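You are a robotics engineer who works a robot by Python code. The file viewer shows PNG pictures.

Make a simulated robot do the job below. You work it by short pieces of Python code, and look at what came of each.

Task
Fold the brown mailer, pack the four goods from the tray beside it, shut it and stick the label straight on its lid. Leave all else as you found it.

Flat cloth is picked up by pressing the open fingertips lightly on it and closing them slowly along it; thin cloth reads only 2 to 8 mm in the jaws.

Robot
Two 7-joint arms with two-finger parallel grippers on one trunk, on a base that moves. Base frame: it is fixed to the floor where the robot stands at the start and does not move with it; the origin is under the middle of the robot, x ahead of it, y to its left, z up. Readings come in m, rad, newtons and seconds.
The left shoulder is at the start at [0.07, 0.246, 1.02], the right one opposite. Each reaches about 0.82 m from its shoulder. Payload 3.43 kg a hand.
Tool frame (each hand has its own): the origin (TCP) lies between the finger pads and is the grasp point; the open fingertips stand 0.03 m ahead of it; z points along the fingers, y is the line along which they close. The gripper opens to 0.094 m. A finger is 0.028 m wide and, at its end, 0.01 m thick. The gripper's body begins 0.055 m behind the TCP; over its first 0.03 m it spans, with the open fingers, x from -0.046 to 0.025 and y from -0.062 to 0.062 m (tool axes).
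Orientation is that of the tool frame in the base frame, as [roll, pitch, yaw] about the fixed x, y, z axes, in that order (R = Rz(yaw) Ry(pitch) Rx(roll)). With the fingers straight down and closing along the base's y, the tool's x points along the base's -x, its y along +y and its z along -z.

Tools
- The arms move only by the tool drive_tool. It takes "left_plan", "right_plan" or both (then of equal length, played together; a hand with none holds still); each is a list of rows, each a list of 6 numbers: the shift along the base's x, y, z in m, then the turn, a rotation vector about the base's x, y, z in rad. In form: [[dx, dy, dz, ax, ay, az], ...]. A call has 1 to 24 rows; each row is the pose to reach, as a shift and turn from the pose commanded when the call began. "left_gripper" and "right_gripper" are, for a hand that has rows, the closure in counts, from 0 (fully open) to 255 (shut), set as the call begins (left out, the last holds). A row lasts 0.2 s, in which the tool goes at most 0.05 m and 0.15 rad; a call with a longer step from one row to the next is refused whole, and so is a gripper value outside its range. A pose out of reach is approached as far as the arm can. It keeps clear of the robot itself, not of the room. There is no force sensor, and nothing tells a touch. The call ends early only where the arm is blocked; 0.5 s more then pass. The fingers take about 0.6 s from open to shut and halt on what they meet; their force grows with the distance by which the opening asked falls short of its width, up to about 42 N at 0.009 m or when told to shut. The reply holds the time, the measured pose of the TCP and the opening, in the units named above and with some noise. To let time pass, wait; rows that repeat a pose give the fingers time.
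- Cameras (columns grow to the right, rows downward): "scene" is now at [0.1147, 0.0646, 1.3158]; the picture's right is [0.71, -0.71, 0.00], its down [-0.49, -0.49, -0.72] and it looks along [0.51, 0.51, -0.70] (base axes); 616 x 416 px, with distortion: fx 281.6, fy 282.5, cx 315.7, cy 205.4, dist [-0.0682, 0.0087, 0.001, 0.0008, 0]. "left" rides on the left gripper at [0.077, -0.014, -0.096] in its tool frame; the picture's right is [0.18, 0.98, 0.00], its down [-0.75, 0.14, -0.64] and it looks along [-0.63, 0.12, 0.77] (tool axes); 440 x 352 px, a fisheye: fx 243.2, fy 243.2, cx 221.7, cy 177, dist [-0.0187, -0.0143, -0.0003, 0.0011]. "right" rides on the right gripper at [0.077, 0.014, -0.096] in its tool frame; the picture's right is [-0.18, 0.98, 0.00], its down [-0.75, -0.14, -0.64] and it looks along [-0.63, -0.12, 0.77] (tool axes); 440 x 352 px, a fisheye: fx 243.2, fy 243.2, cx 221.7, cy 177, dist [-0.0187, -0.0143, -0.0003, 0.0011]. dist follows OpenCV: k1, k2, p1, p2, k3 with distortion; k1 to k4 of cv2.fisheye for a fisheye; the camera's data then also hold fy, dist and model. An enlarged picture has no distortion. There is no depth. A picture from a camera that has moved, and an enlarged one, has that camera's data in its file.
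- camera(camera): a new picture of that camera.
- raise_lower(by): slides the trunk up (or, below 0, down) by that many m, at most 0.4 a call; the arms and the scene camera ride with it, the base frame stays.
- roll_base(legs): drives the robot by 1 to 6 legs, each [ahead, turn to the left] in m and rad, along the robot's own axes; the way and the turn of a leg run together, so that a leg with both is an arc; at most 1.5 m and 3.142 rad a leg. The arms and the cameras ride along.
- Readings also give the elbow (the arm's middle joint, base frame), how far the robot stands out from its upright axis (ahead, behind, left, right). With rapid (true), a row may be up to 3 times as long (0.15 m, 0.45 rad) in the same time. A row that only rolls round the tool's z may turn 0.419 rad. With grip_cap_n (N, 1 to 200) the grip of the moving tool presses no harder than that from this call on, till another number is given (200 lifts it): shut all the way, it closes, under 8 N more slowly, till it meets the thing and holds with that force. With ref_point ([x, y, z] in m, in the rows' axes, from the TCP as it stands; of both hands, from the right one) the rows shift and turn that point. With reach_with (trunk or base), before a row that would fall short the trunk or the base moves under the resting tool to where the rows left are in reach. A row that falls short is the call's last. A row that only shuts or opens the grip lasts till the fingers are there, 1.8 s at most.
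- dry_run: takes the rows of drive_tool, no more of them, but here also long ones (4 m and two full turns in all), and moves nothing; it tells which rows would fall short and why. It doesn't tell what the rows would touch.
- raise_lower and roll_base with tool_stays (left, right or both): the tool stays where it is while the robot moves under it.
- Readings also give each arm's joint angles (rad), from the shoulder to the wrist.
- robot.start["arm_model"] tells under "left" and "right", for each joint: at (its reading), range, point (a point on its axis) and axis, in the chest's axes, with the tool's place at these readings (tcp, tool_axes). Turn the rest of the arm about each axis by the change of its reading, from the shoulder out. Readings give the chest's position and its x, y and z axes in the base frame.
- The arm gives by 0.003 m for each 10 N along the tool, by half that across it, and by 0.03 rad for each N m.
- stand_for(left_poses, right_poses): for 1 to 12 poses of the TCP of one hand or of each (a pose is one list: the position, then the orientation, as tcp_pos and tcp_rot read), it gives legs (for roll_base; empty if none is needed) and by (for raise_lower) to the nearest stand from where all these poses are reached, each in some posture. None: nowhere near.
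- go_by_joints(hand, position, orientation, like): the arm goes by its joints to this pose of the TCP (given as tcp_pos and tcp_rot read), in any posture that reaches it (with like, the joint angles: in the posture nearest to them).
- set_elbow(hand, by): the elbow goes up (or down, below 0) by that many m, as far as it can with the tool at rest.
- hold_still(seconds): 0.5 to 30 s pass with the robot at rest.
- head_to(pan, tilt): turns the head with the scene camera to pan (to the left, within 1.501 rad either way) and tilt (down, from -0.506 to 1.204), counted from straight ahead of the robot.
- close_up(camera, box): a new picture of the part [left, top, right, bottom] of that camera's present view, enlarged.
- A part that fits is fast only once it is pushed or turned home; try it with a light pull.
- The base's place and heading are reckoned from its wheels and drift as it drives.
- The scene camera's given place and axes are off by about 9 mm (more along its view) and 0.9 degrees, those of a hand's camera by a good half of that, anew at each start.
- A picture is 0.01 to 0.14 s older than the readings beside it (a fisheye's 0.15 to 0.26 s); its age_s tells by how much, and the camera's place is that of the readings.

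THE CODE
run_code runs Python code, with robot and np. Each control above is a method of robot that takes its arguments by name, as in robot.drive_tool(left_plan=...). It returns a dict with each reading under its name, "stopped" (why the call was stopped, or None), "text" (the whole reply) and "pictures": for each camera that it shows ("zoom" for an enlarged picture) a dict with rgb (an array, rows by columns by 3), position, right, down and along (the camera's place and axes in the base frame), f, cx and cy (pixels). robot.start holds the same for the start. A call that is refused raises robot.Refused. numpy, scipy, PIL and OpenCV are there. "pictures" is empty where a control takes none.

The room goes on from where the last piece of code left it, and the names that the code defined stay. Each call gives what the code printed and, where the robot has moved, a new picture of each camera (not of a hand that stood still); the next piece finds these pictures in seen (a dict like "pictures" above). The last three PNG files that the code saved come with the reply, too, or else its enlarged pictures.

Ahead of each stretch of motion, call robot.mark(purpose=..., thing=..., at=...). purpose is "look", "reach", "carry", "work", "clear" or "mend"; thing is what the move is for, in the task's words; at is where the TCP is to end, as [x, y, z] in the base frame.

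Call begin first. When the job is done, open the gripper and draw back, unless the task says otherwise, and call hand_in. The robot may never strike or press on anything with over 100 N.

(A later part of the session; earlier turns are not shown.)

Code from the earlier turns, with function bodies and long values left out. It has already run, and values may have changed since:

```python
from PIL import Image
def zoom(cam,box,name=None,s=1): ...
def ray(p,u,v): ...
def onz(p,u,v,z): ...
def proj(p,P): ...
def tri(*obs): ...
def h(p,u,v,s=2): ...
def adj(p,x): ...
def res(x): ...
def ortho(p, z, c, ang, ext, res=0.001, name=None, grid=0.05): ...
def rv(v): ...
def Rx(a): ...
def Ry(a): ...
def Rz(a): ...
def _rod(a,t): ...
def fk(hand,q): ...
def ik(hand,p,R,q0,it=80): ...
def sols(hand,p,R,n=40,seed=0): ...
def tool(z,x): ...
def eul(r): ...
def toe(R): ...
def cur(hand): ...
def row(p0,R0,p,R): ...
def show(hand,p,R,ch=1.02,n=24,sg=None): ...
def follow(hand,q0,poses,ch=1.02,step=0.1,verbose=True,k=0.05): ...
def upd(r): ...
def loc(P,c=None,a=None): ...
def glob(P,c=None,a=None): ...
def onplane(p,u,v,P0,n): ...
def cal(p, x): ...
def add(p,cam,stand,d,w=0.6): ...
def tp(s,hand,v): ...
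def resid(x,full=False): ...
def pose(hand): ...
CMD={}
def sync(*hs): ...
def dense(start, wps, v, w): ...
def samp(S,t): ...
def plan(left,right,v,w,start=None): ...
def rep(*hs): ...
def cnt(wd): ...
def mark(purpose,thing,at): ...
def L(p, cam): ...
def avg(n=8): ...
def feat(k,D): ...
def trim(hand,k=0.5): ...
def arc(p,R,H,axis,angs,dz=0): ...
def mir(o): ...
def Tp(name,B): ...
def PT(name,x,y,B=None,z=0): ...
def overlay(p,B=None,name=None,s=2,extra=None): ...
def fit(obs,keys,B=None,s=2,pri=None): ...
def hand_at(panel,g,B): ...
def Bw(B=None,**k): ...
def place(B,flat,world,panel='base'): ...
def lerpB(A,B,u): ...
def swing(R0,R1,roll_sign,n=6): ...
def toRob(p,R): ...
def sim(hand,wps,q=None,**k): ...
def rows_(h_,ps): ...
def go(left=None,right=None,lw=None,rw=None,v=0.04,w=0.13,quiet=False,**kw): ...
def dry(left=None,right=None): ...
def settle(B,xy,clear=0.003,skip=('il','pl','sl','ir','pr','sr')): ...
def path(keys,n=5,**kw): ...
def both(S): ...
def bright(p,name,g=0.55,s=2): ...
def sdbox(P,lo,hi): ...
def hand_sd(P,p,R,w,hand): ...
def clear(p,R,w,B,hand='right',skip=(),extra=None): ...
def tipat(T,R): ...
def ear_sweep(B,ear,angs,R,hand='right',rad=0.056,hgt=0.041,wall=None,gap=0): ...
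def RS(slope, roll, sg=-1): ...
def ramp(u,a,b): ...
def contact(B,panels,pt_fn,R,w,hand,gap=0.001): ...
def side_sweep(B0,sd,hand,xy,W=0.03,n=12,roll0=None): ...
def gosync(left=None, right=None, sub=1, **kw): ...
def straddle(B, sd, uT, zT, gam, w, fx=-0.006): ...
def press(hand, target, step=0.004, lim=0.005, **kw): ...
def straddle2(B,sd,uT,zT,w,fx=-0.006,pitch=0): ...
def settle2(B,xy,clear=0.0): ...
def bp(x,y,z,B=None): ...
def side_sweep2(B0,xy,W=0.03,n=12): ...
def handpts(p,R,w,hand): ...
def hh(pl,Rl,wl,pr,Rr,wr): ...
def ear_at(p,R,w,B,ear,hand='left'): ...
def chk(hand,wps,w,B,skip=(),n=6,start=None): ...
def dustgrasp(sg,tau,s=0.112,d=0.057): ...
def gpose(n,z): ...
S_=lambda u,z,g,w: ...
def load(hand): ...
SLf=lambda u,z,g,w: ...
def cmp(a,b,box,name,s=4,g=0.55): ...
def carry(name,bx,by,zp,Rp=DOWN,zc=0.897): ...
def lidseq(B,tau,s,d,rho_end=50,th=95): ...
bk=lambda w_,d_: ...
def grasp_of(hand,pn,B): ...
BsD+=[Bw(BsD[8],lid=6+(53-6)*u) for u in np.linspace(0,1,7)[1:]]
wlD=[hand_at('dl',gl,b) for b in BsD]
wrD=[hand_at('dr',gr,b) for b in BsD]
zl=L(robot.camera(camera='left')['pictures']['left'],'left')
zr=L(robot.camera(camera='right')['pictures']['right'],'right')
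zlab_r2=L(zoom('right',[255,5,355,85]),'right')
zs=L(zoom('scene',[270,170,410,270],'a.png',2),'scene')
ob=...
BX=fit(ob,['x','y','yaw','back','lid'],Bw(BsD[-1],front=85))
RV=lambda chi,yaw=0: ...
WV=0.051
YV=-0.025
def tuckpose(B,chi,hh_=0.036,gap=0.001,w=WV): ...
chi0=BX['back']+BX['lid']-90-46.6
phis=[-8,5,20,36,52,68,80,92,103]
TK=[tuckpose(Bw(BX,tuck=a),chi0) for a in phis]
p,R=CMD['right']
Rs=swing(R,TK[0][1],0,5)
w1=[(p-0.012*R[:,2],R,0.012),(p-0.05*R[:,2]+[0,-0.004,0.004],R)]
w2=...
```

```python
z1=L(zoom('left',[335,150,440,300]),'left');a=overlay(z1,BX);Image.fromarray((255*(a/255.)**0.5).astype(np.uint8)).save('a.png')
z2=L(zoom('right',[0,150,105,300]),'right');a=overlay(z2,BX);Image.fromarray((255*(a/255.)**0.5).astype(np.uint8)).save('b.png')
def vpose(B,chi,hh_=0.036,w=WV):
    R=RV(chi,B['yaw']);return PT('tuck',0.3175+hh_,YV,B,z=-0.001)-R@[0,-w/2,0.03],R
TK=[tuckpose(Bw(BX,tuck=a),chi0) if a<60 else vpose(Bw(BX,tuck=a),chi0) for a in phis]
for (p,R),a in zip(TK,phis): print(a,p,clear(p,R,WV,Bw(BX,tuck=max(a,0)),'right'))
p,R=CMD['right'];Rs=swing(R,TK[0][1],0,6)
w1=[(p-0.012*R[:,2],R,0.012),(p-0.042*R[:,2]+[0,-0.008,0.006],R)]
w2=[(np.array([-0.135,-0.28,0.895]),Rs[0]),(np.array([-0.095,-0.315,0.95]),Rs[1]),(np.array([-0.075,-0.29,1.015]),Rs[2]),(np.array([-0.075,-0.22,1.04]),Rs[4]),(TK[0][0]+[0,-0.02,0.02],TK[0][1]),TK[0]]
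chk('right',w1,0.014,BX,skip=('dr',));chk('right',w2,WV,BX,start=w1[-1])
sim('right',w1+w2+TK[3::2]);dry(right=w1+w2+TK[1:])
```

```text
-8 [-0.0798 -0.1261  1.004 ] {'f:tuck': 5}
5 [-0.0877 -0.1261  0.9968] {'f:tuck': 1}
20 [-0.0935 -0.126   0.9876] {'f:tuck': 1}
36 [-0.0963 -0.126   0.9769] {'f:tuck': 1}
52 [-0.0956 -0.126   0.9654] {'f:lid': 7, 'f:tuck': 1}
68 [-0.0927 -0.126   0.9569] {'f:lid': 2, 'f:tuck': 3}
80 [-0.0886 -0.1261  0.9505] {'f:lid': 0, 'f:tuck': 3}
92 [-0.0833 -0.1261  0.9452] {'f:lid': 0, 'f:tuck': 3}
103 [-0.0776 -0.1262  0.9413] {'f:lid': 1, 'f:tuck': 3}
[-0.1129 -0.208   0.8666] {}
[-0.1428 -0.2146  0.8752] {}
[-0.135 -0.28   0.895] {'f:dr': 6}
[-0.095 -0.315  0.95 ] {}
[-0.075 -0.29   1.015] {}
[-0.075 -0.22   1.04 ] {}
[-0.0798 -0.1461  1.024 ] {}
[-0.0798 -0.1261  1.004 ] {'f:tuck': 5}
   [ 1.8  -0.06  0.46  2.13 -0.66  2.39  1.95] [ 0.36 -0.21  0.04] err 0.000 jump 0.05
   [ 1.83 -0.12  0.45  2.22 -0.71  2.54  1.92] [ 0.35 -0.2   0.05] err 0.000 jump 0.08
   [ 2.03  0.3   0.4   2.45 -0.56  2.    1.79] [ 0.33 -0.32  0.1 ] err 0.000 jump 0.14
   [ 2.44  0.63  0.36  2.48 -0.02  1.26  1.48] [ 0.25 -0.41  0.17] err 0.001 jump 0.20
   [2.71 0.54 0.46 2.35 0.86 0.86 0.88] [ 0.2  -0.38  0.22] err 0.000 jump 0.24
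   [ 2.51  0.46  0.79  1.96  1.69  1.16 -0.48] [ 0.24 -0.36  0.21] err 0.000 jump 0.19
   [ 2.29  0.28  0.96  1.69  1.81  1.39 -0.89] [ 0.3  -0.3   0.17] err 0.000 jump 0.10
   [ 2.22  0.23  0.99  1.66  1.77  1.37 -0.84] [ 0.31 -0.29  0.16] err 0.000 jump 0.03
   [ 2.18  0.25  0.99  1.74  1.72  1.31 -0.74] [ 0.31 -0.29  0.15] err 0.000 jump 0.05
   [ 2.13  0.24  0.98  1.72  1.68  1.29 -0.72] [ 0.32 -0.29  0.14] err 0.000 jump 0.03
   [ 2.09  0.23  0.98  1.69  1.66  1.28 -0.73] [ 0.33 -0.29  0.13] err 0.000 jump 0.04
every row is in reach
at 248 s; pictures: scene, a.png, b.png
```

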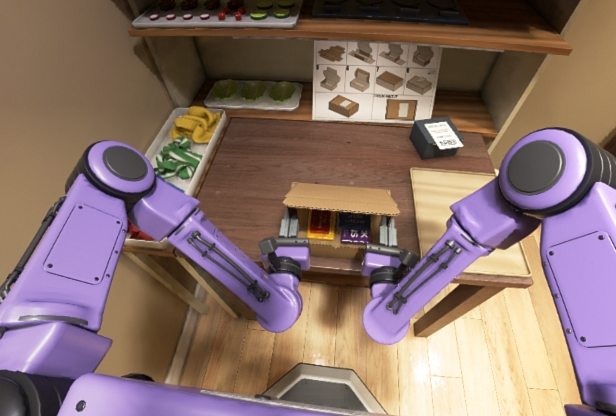

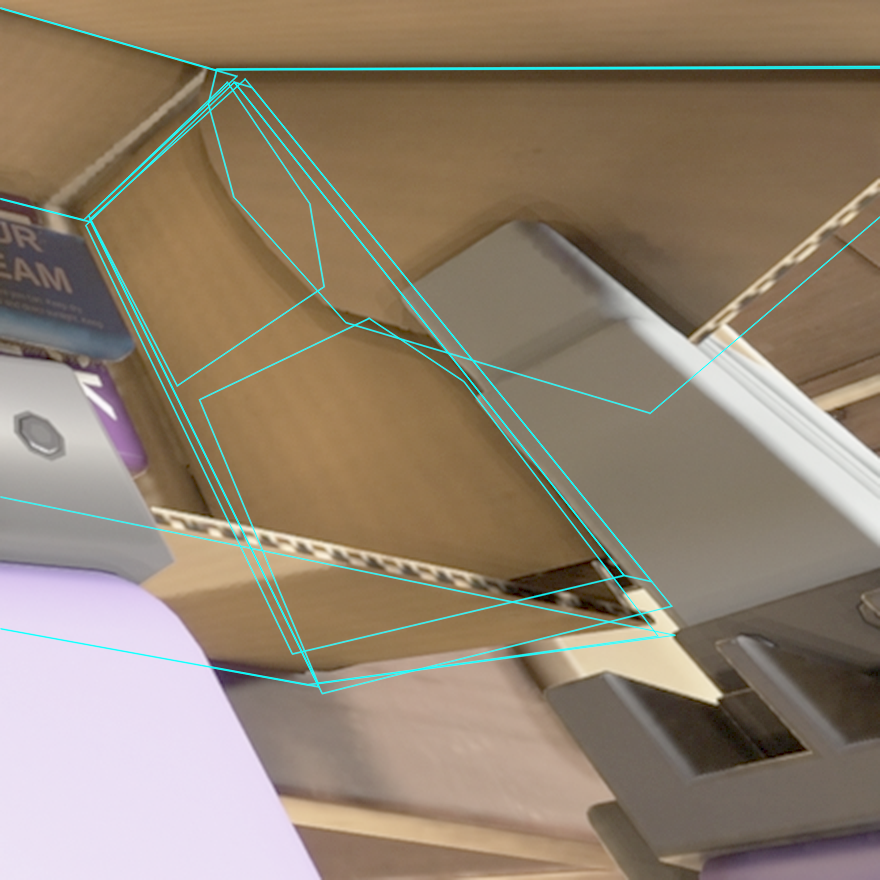

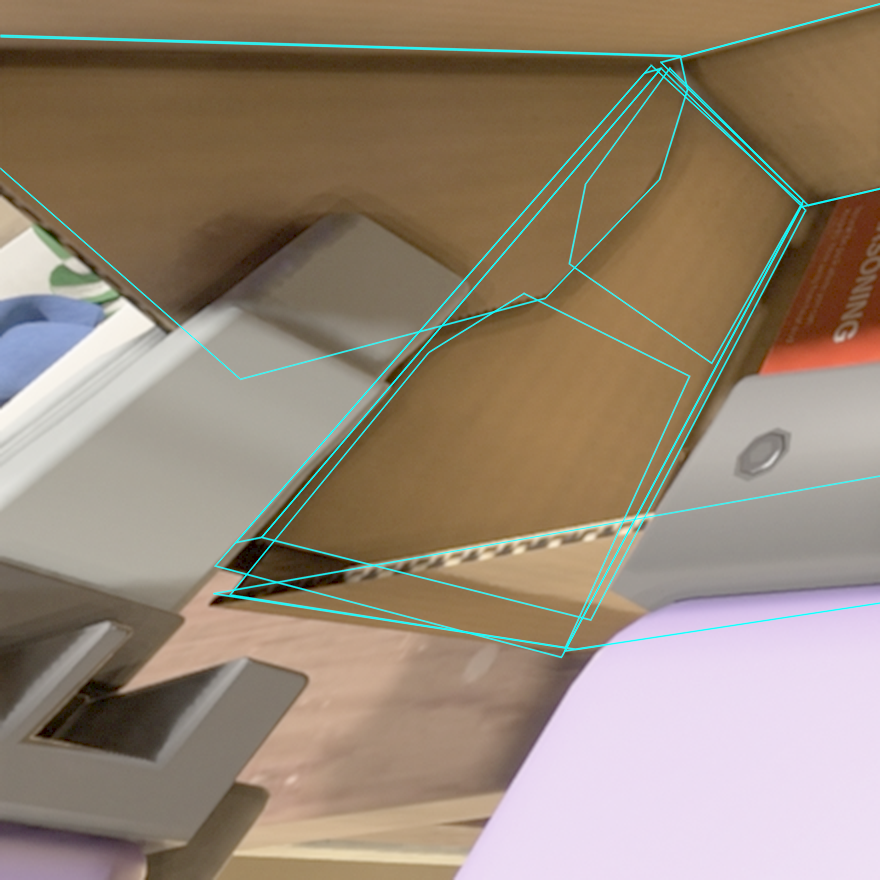

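```python
mark('clear','mailer right dust flap',w1[-1][0])
go(right=w1,rw=0.014,quiet=True)
mark('reach','mailer lid tuck',TK[0][0])
go(right=w2,rw=WV,grip_cap_n=40);rep('left')
zs=L(zoom('scene',[270,170,410,270]),'scene');overlay(zs,BX,'a.png')
z1=L(zoom('left',[335,150,440,300]),'left');a=overlay(z1,BX);Image.fromarray((255*(a/255.)**0.5).astype(np.uint8)).save('b.png')
zr=L(robot.camera(camera='right')['pictures']['right'],'right');overlay(zr,BX,'c.png');
```

```text
right p [-0.0791 -0.1251  1.0052] err mm [0.7 1.  1.2] deg [-0.1  0.  -0.1] w 0.0511 q [ 2.37  0.12  0.82  1.65  2.04  1.24 -0.91] elb [-0.28 -0.37  1.33]
left p [-0.1014  0.0034  0.8674] err mm [-0.6 -0.7  0.5] deg [-0.1 -0.2 -0.1] w 0.0061 q [ 1.57  0.36  0.68  2.13 -1.08  2.38  1.55] elb [-0.21  0.22  1.12]
at 253 s; pictures: scene, right, a.png, b.png, c.png
```

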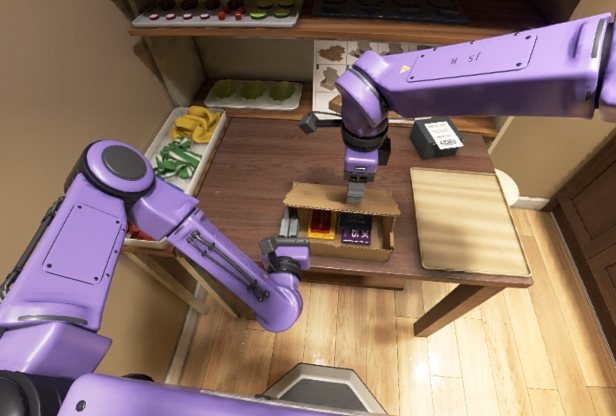

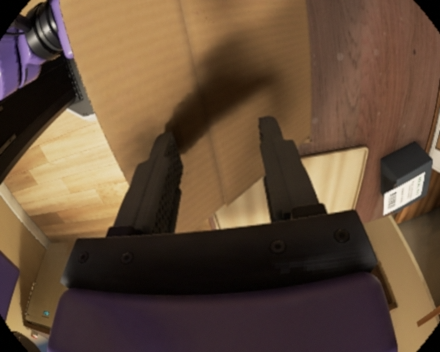

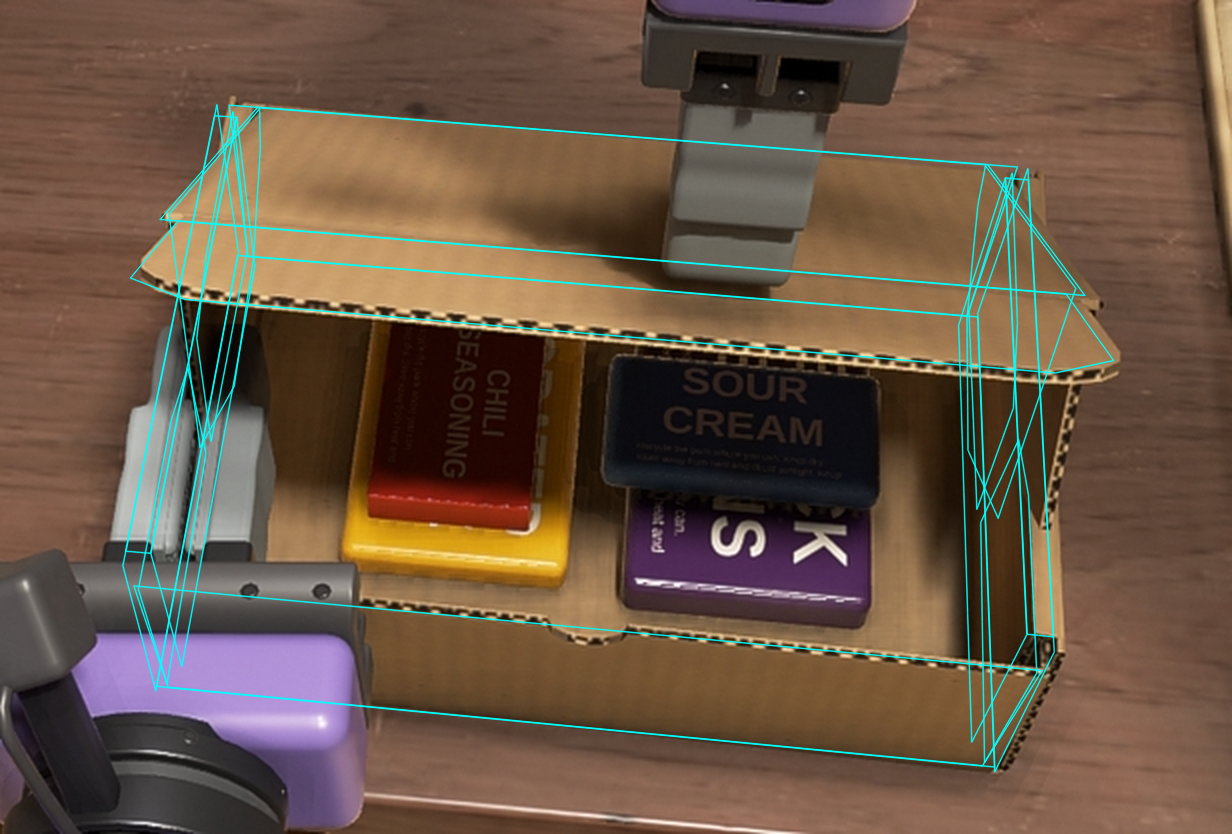

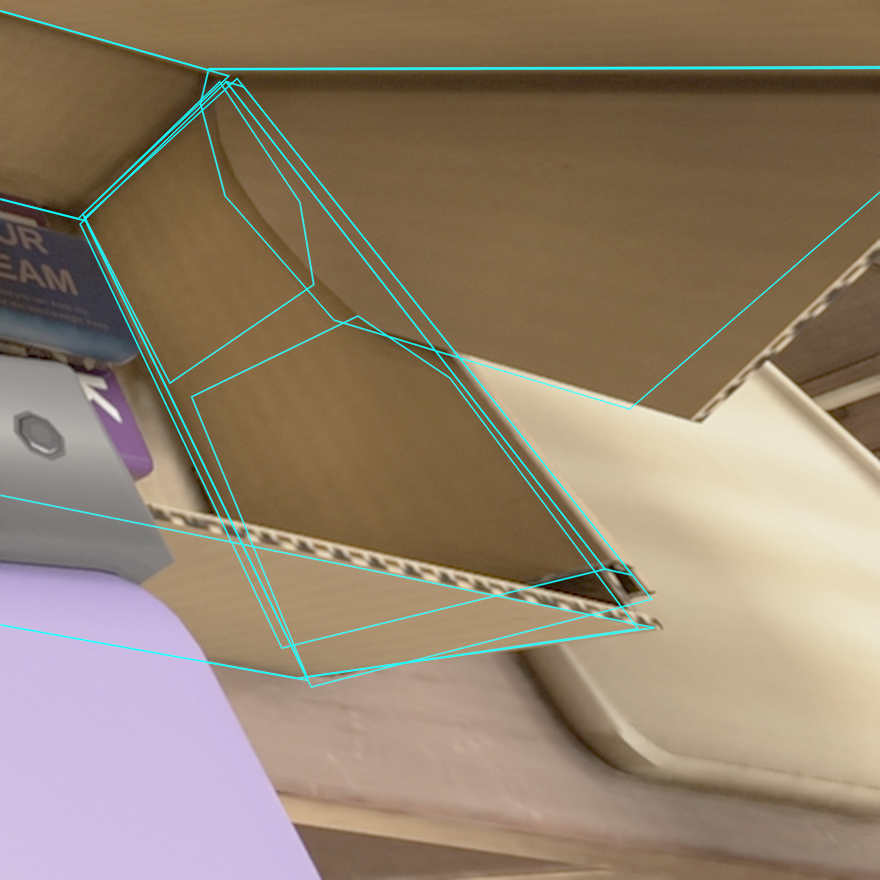

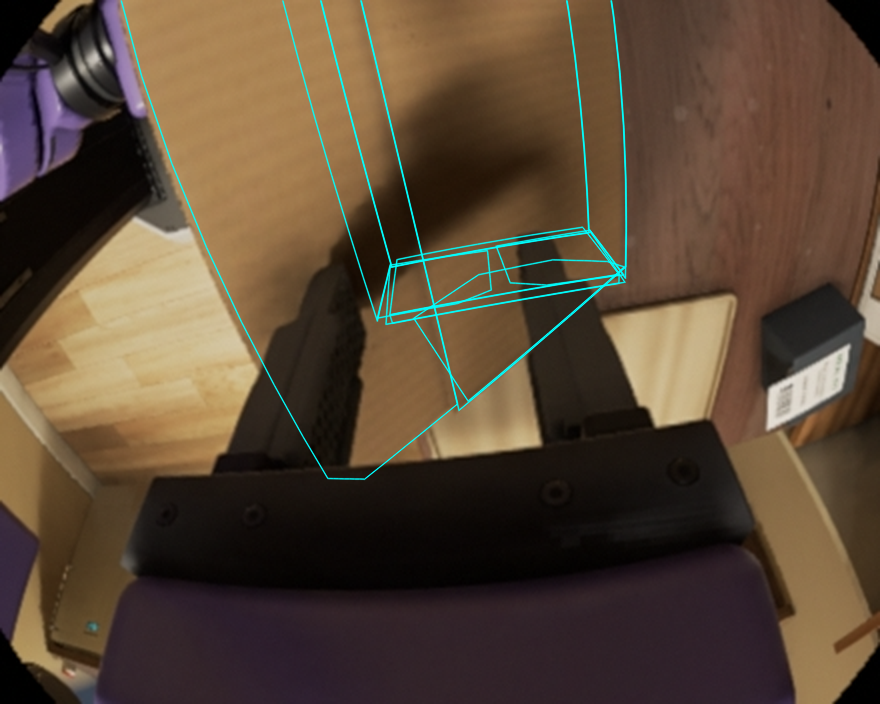

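```python
ob=[(zs,'back',.159,.1225,236,100),(zs,'back',.159,-.1225,1033,175),(zs,'lid',.3175,.1135,166,217),(zs,'lid',.3175,-.1135,1102,304),(zs,'front',-.158,.0102,549,623),(zs,'front',-.158,-.0102,629,634),(zs,'front',-.158,-.1225,1049,675),(zs,'base',-.082,-.125,1000,770),(z1,'front',-.158,-.1225,660,626)]
BX=fit(ob,['x','y','yaw','back','lid','front'],Bw(BX,dr=86))
chi0=BX['back']+BX['lid']-90-46.6
TK=[tuckpose(Bw(BX,tuck=a),chi0) if a<60 else vpose(Bw(BX,tuck=a),chi0,hh_=0.035) for a in phis]
print(chi0,TK[0][0],TK[5][0])
mark('work','mailer lid tuck',TK[-1][0])
gosync(right=TK[1:6],sub=1);rep('left')
zs=L(zoom('scene',[270,170,410,270]),'scene');overlay(zs,Bw(BX,tuck=68),'a.png')
zl=L(robot.camera(camera='left')['pictures']['left'],'left');a=overlay(zl,Bw(BX,tuck=68));Image.fromarray((255*(a/255.)**0.7).astype(np.uint8)).save('b.png')
```

```text
{'x': -0.0433, 'y': -0.1043, 'yaw': -1.0, 'back': 90.8, 'lid': 49.2, 'front': 84.5} res [2.6 1.8 1.7 3.3 1.1 2.7 1.5 0.5 2.3]
3.4030999492976193 [-0.0808 -0.1286  1.0043] [-0.0929 -0.1284  0.9577]
right p [-0.0947 -0.1283  0.9614] err mm [-1.8  0.1  3.7] deg [-0.1  0.4  0.2] w 0.0514 q [ 2.31  0.12  0.8   1.73  2.    1.12 -0.79] elb [-0.27 -0.37  1.32]
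left p [-0.1     0.0051  0.8652] err mm [ 0.7  0.9 -1.7] deg [-0.2  0.   0. ] w 0.0061 q [ 1.57  0.36  0.68  2.13 -1.07  2.37  1.55] elb [-0.21  0.22  1.12]
at 255 s; pictures: scene, right, a.png, b.png
```

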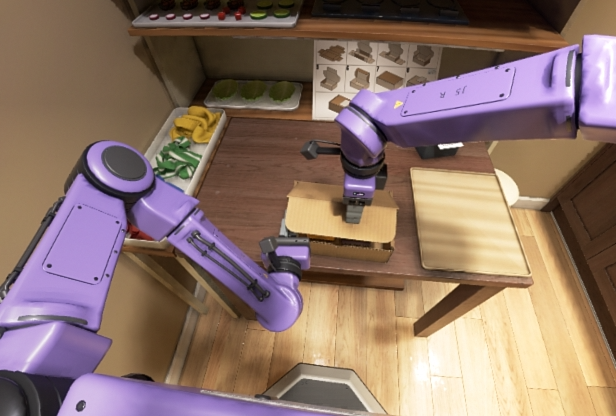

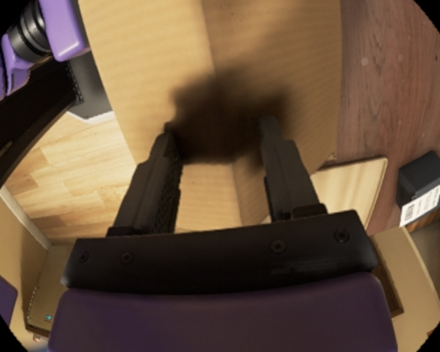

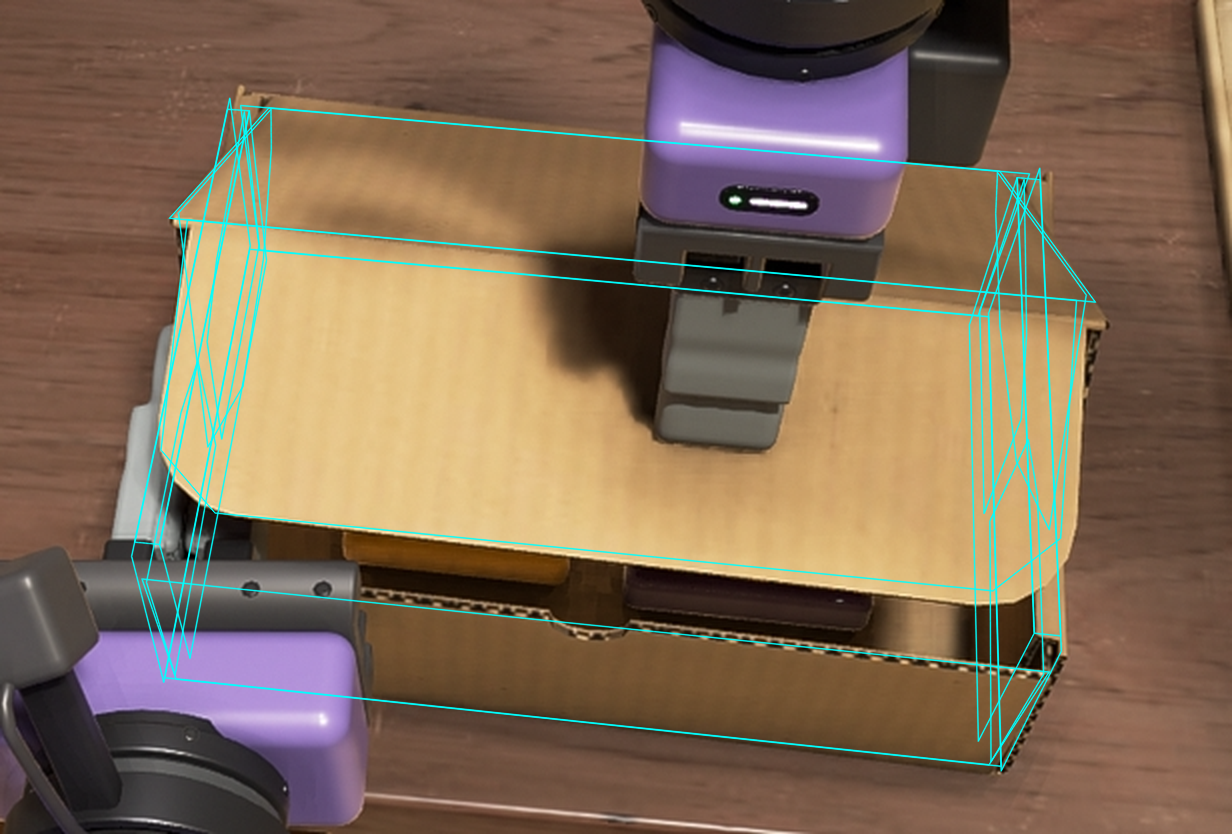

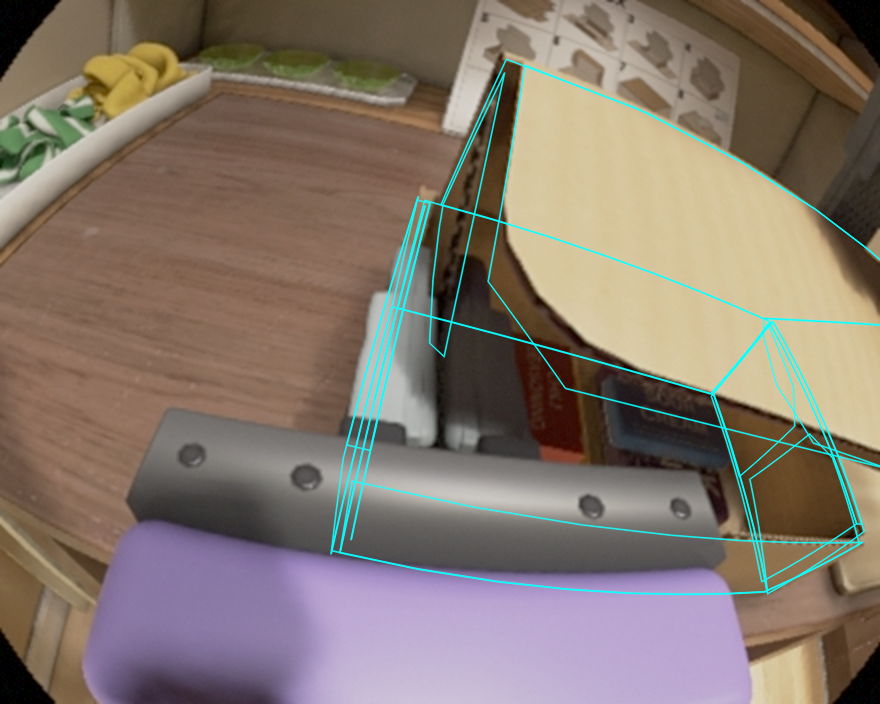

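```python
Image.fromarray(zs['rgb']).resize((1232,834),Image.LANCZOS).save('a.png')
zr=L(robot.camera(camera='right')['pictures']['right'],'right');a=overlay(zr,Bw(BX,tuck=63));Image.fromarray((255*(a/255.)**0.7).astype(np.uint8)).save('c.png')
z1=L(zoom('left',[180,10,300,130]),'left');bright(z1,'b.png',0.6)
```

```text
at 255 s; pictures: a.png, c.png, b.png
```

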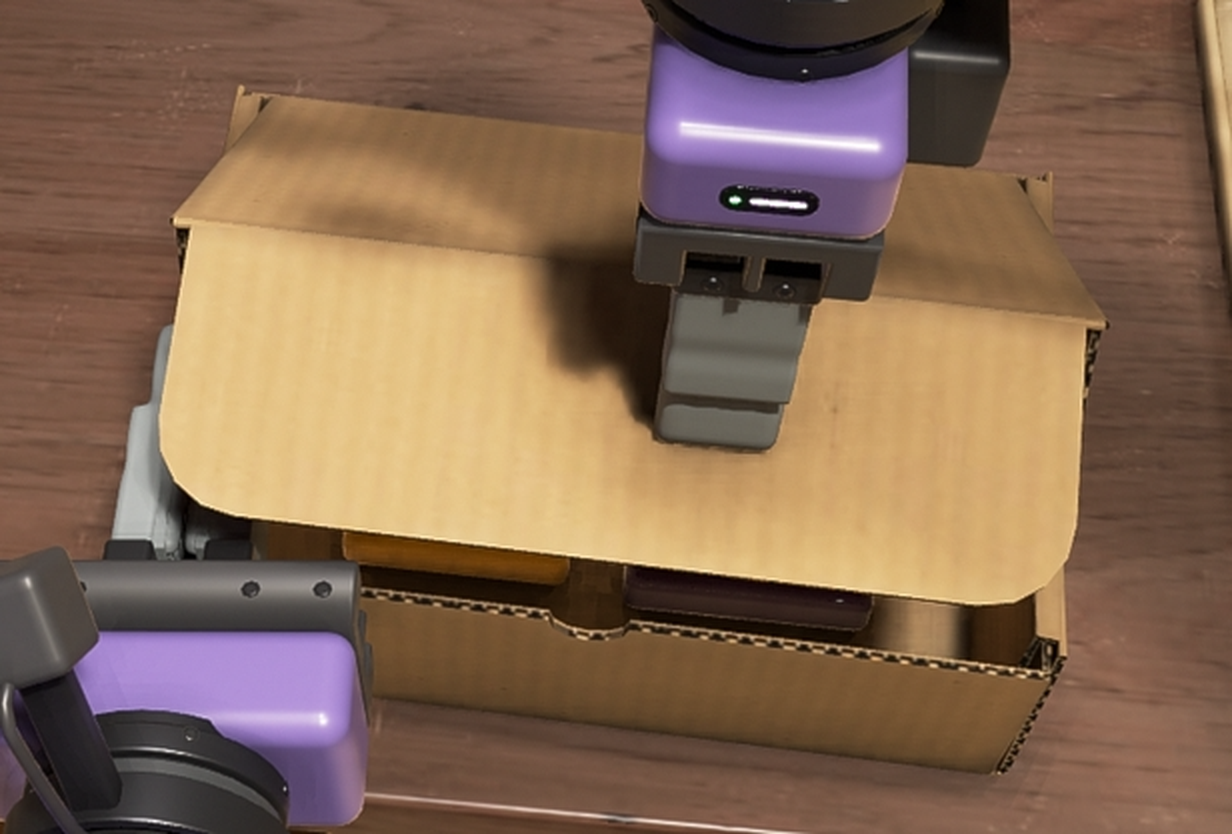

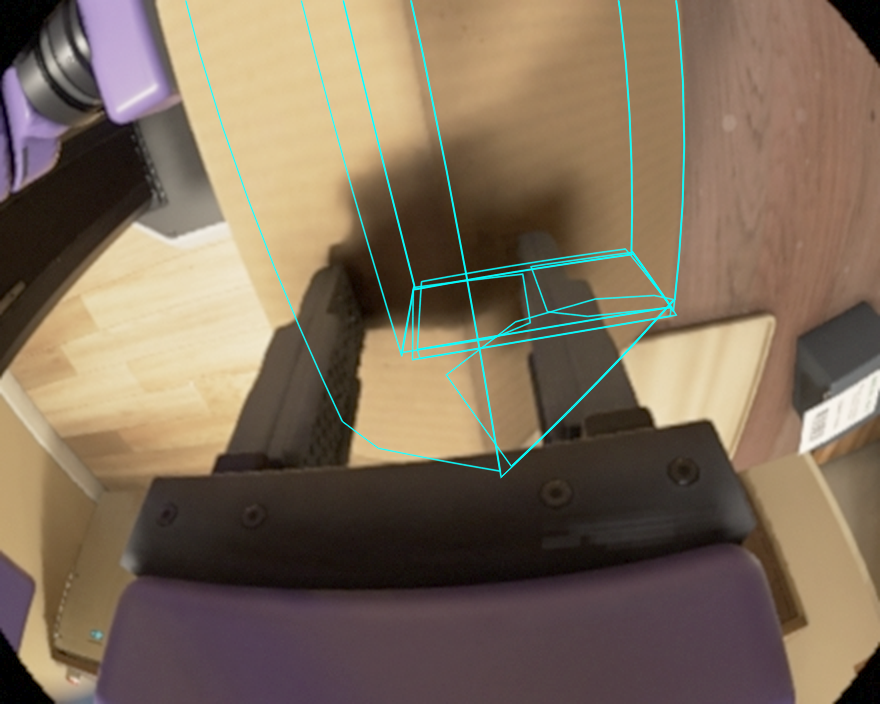

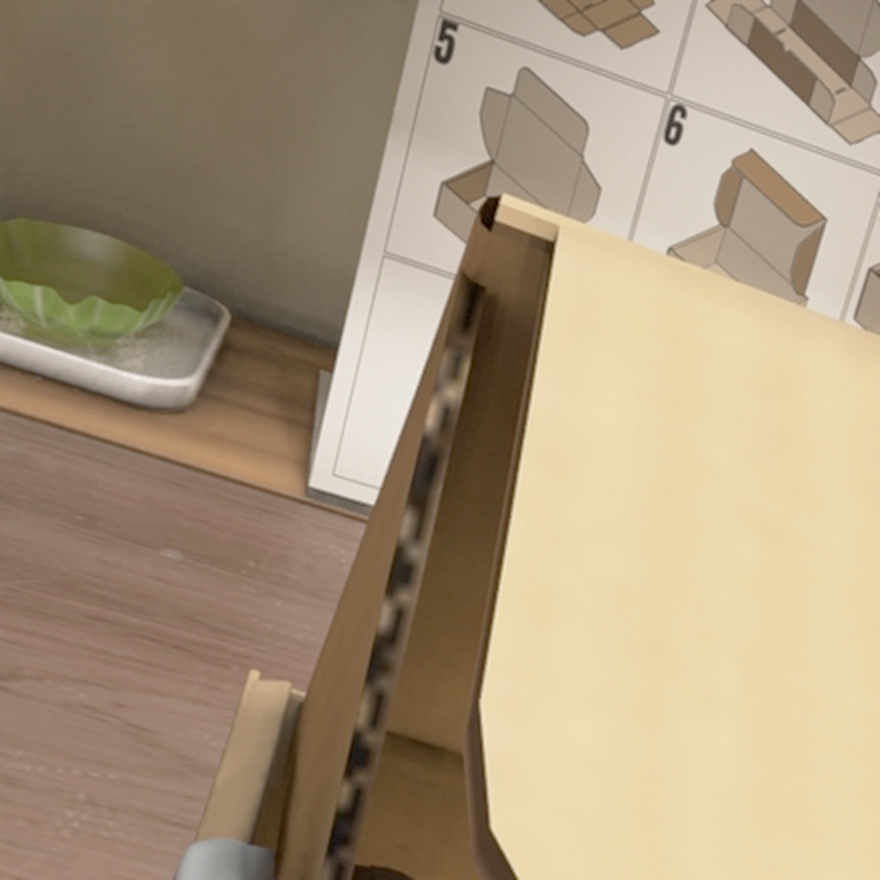

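```python
ob=[(zs,'back',.159,.1225,247,93),(zs,'back',.159,-.1225,1040,178),(zs,'lid',.3175,.1135,174,221),(zs,'lid',.3175,-.1135,1107,326),(zs,'front',-.158,.0102,552,618),(zs,'front',-.158,-.0102,632,630),(zs,'front',-.158,-.1225,1055,675),(zs,'base',-.082,-.125,1000,772),(zs,'tuck',.389,.086,255,519),(zs,'tuck',.389,-.086,985,604),(zl,'lid',.3175,.1135,498,55),(zl,'tuck',.389,.086,592,347)]
B5=fit(ob,['x','y','z','yaw','roll','pitch','back','lid','tuck'],Bw(BX,tuck=63))
print(clear(*pose('right'),WV,B5,'right'),[PT('base',a,b,B5).round(4) for a,b in((-.081,.125),(.081,.125),(-.081,-.125),(.081,-.125))])
overlay(zs,B5,'a.png');
```

```text
{'x': -0.0416, 'y': -0.1066, 'z': 0.762, 'yaw': -2.7, 'roll': 0.0, 'pitch': -0.2, 'back': 90.5, 'lid': 49.9, 'tuck': 63.9} res [ 5.3  2.4  6.8  6.3  1.5  3.3  3.8  1.7  7.3 13.8  5.5 16.2]
{'f:lid': 6, 'f:tuck': 5} [array([-0.1166,  0.0221,  0.7618]), array([0.0452, 0.0144, 0.7623]), array([-0.1285, -0.2276,  0.7617]), array([ 0.0333, -0.2353,  0.7622])]
at 255 s; pictures: a.png
```

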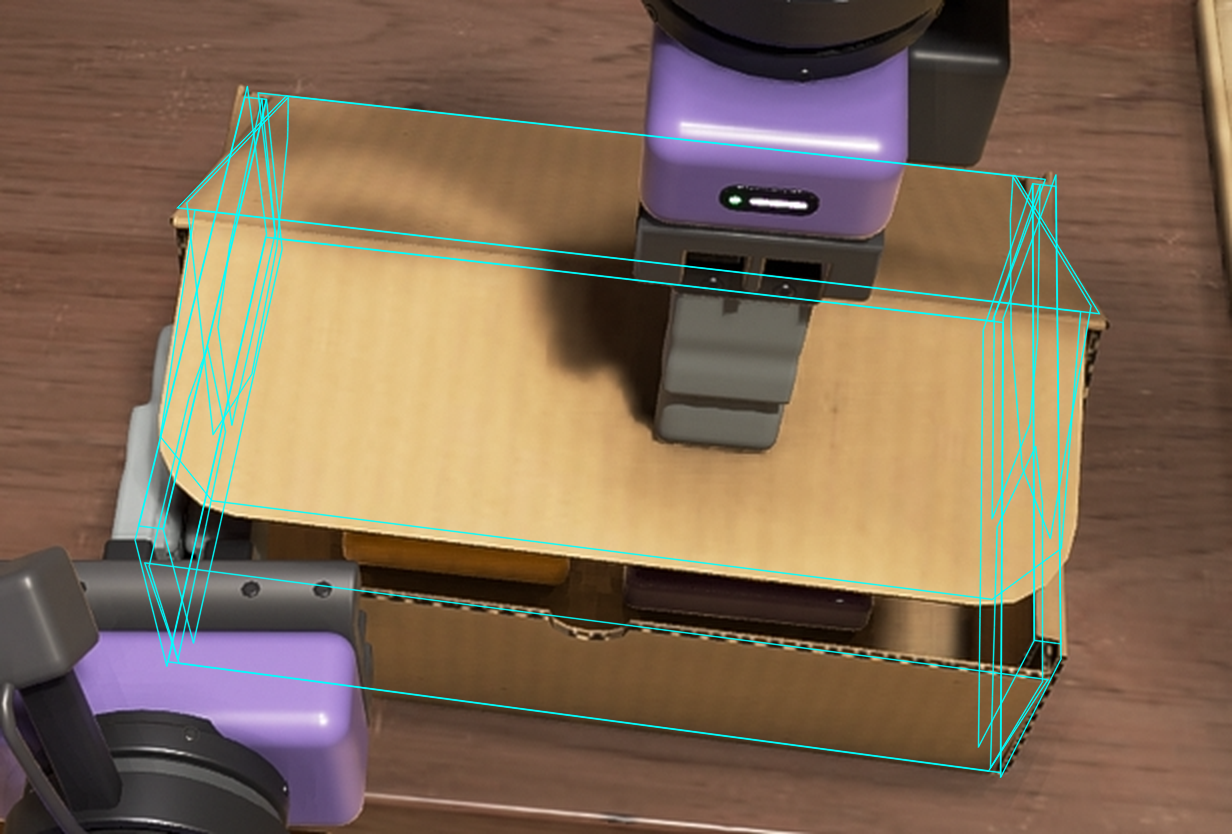

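```python
ob2=ob[:8]+[(z1,'lid',.3175,.1135,490,212),(z1,'sl',.0825,.203,253,675)]
B5=fit(ob2[:8],['x','y','yaw','roll','back','lid'],Bw(BX,tuck=60))
print(clear(*pose('right'),WV,B5,'right'),[PT('base',a,b,B5).round(4) for a,b in((-.081,.125),(.081,.125),(-.081,-.125),(.081,-.125))])
overlay(zs,B5,'a.png');overlay(zl,B5,'b.png');overlay(zr,B5,'c.png');
```

```text
{'x': -0.0426, 'y': -0.1053, 'yaw': -1.7, 'roll': 0.7, 'back': 90.5, 'lid': 51.0} res [1.8 1.2 3.4 2.1 1.3 1.5 1.9 0.7]
{'f:tuck': 4} [array([-0.1199,  0.022 ,  0.7635]), array([0.042 , 0.0173, 0.7635]), array([-0.1272, -0.2278,  0.7603]), array([ 0.0347, -0.2326,  0.7603])]
at 255 s; pictures: a.png, b.png, c.png
```

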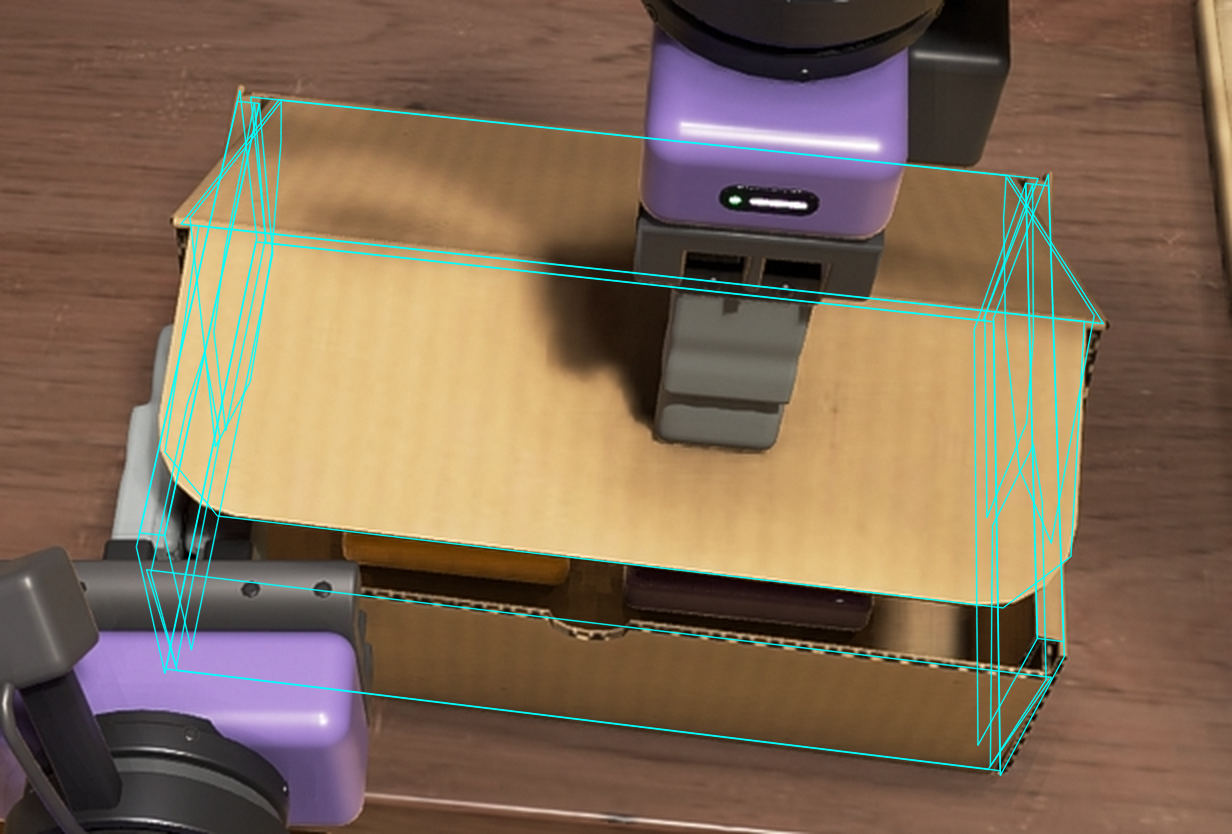

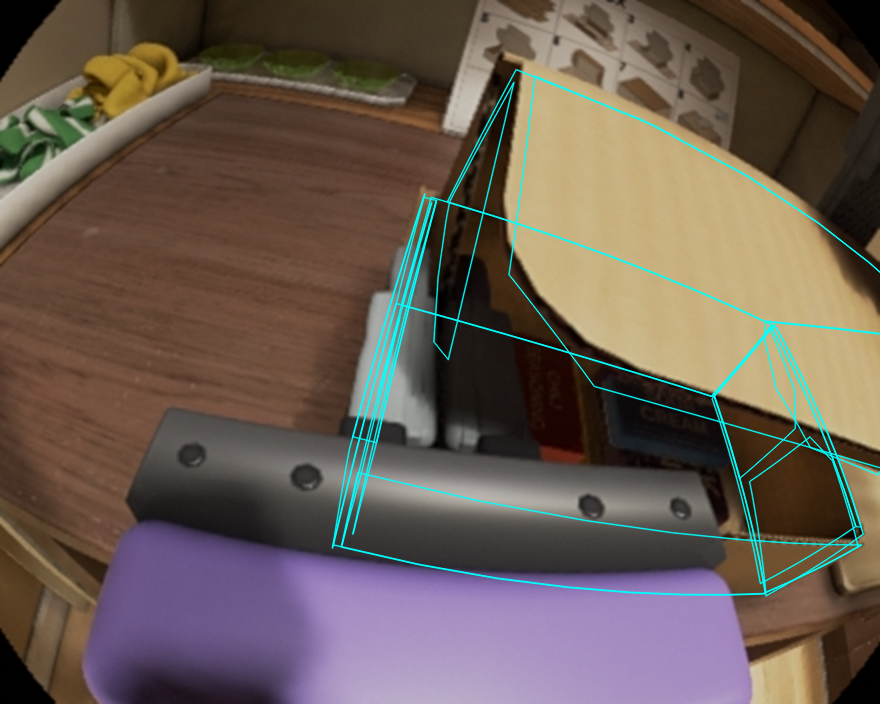

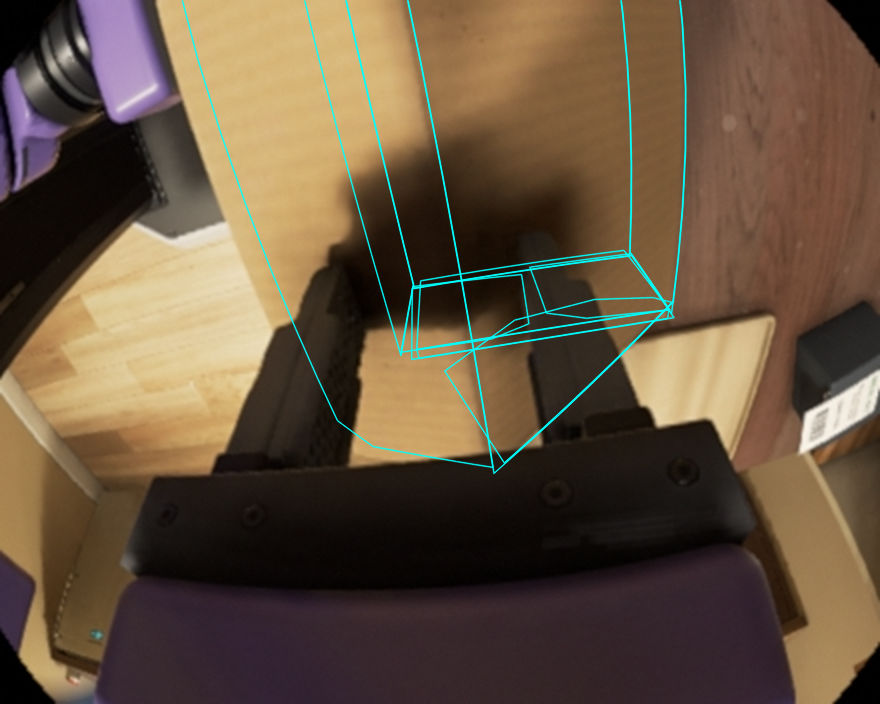

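```python
BX=Bw(B5,roll=0,dr=86,dl=90)
p,R=CMD['left'];RPK=RS(75,0,1);Rs=swing(R,RPK,0,5)
w1=[(p-0.012*R[:,2],R,0.012),(p-0.042*R[:,2]+[0,0.008,0.004],R)]
w2=[(np.array([-0.135,0.075,0.89]),swing(R,RPK,0,8)[0]),(np.array([-0.09,0.115,0.92]),Rs[1]),(np.array([-0.045,0.125,0.94]),Rs[3]),(np.array([-0.02,0.115,0.945]),RPK)]
chk('left',w1+w2,0.014,BX,skip=('dl',));sim('left',w1+w2)
print([hh(a,b,0.014,*CMD['right'],WV) for a,b in w2])
if dry(left=w1+w2):
    mark('clear','mailer left dust flap',w2[-1][0])
    go(left=w1+w2,lw=0.014);rep('right')
    zs=L(zoom('scene',[270,170,410,270]),'scene');overlay(zs,BX,'a.png')
    zl=L(robot.camera(camera='left')['pictures']['left'],'left');overlay(zl,BX,'b.png')
```

```text
[-0.1127  0.0035  0.868 ] {'B:tuck': 11}
[-0.1425  0.0099  0.8746] {}
[-0.135  0.075  0.89 ] {}
[-0.09   0.115  0.92 ] {}
[-0.045  0.125  0.94 ] {}
[-0.02   0.115  0.945] {}
   [ 1.57  0.36  0.67  2.16 -1.12  2.44  1.51] [ 0.35  0.33 -0.02] err 0.000 jump 0.07
   [ 1.58  0.34  0.63  2.24 -1.28  2.65  1.36] [ 0.35  0.33 -0.02] err 0.000 jump 0.12
   [ 1.77  0.75  0.53  2.45 -0.95  2.    1.51] [0.29 0.43 0.02] err 0.000 jump 0.18
   [ 2.36  1.03  0.35  2.44 -0.    1.01  1.15] [0.2  0.49 0.09] err 0.000 jump 0.20
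   [ 2.58 -0.15 -0.17  1.99  1.19 -0.62  1.15] [0.25 0.21 0.23] err 0.000 jump 0.41
   [ 2.41 -0.12 -0.18  1.63  0.9  -1.07  1.4 ] [0.28 0.22 0.2 ] err 0.000 jump 0.09
[139, 93, 73, 75]
every row is in reach
left p [-0.0215  0.1144  0.944 ] err mm [-1.5 -0.6 -1. ] deg [ 0.1  0.1 -0.3] w 0.0142 q [ 2.44  0.01 -0.08  1.64  0.67 -1.    1.51] elb [-0.28  0.14  1.34]
right p [-0.0942 -0.1295  0.9598] err mm [-1.3 -1.1  2.1] deg [-0.2  0.1  0.2] w 0.0512 q [ 2.31  0.11  0.8   1.73  2.    1.12 -0.78] elb [-0.27 -0.37  1.32]
at 259 s; pictures: scene, left, a.png, b.png
```

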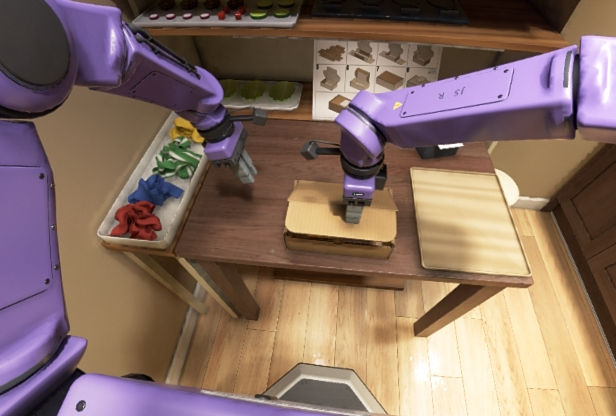

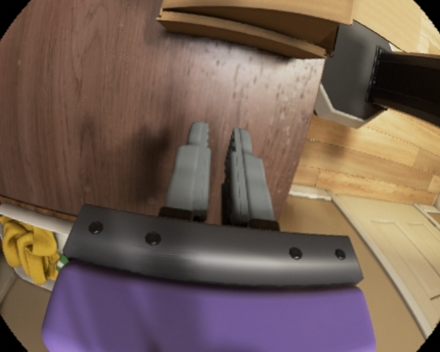

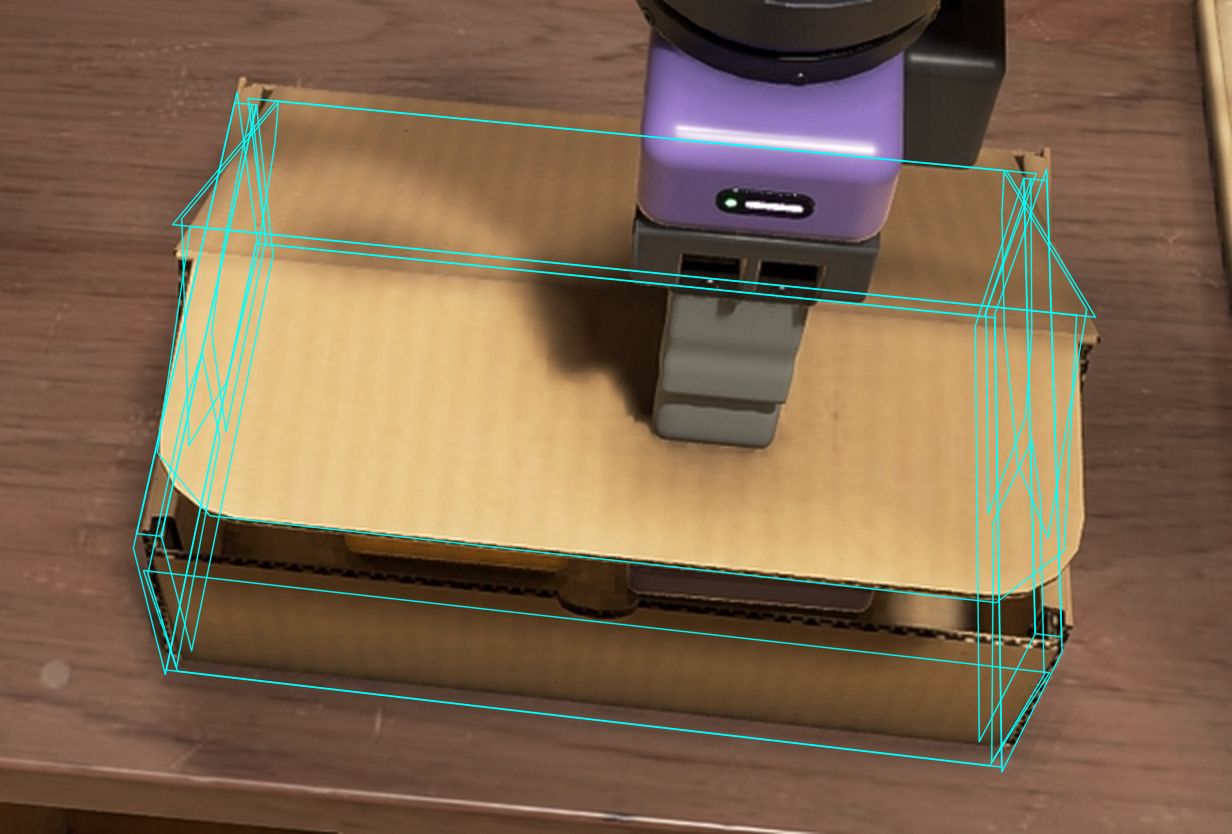

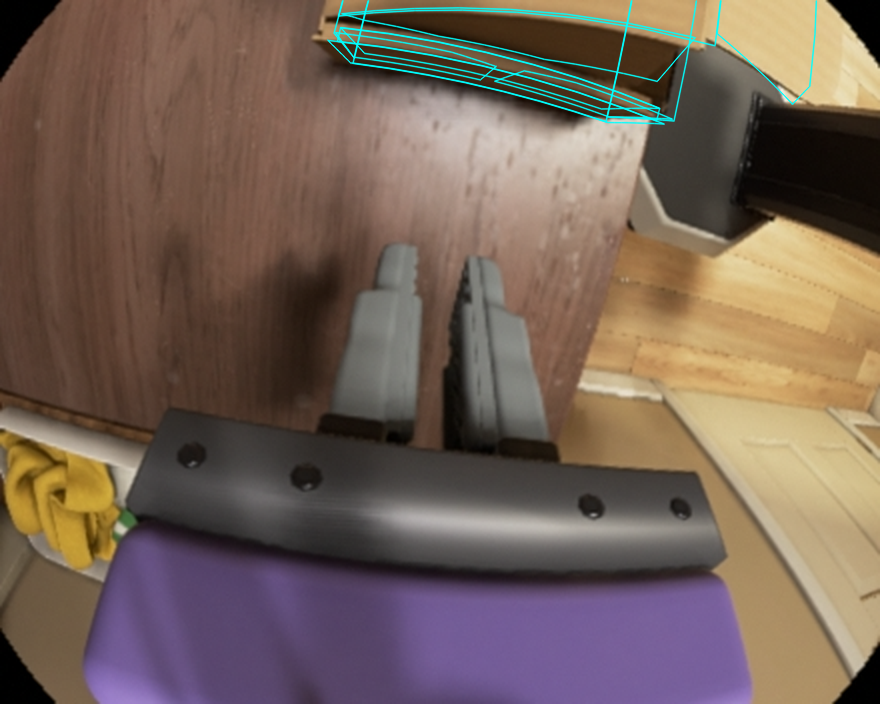

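```python
ob=[(zs,'back',.159,.1225,248,84),(zs,'back',.159,-.1225,1036,156),(zs,'lid',.3175,.1135,177,252),(zs,'lid',.3175,-.1135,1098,338),(zs,'front',-.158,.0102,557,594),(zs,'front',-.158,-.0102,638,605),(zs,'front',-.158,-.1225,1065,643),(zs,'front',-.158,.1225,148,553),(zs,'base',-.082,.125,168,660),(zs,'base',-.082,-.125,1008,747),(zl,'lid',.3175,.1135,705,46),(zl,'back',.159,.1225,318,36)]
B6=fit(ob,['x','y','yaw','front','back','lid'],Bw(BX,tuck=45))
pm=pose('right')
for a in range(30,66,5): print(a,clear(*pm,WV,Bw(B6,tuck=a),'right'),proj(zs,PT('tuck',.389,0,Bw(B6,tuck=a)))*2)
overlay(zs,B6,'a.png');overlay(zl,B6,'b.png');
zr=L(robot.camera(camera='right')['pictures']['right'],'right');overlay(zr,B6,'c.png');
```

```text
{'x': -0.0369, 'y': -0.1063, 'yaw': -1.0, 'front': 85.3, 'back': 90.0, 'lid': 55.6} res [1.  1.2 1.4 2.9 1.7 1.3 4.8 2.8 2.9 0.5 0.5 2.6]
30 {'f:tuck': -2} [[610.0301 531.6156]]
35 {'f:tuck': -1} [[608.3433 545.6789]]
40 {'f:tuck': 2} [[606.8536 557.434 ]]
45 {'f:tuck': 5} [[605.569  566.8406]]
50 {'f:tuck': 8} [[604.4946 573.8857]]
55 {} [[603.6331 578.5816]]
60 {} [[602.9852 580.9626]]
65 {} [[602.5492 581.0828]]
at 259 s; pictures: a.png, b.png, c.png
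```

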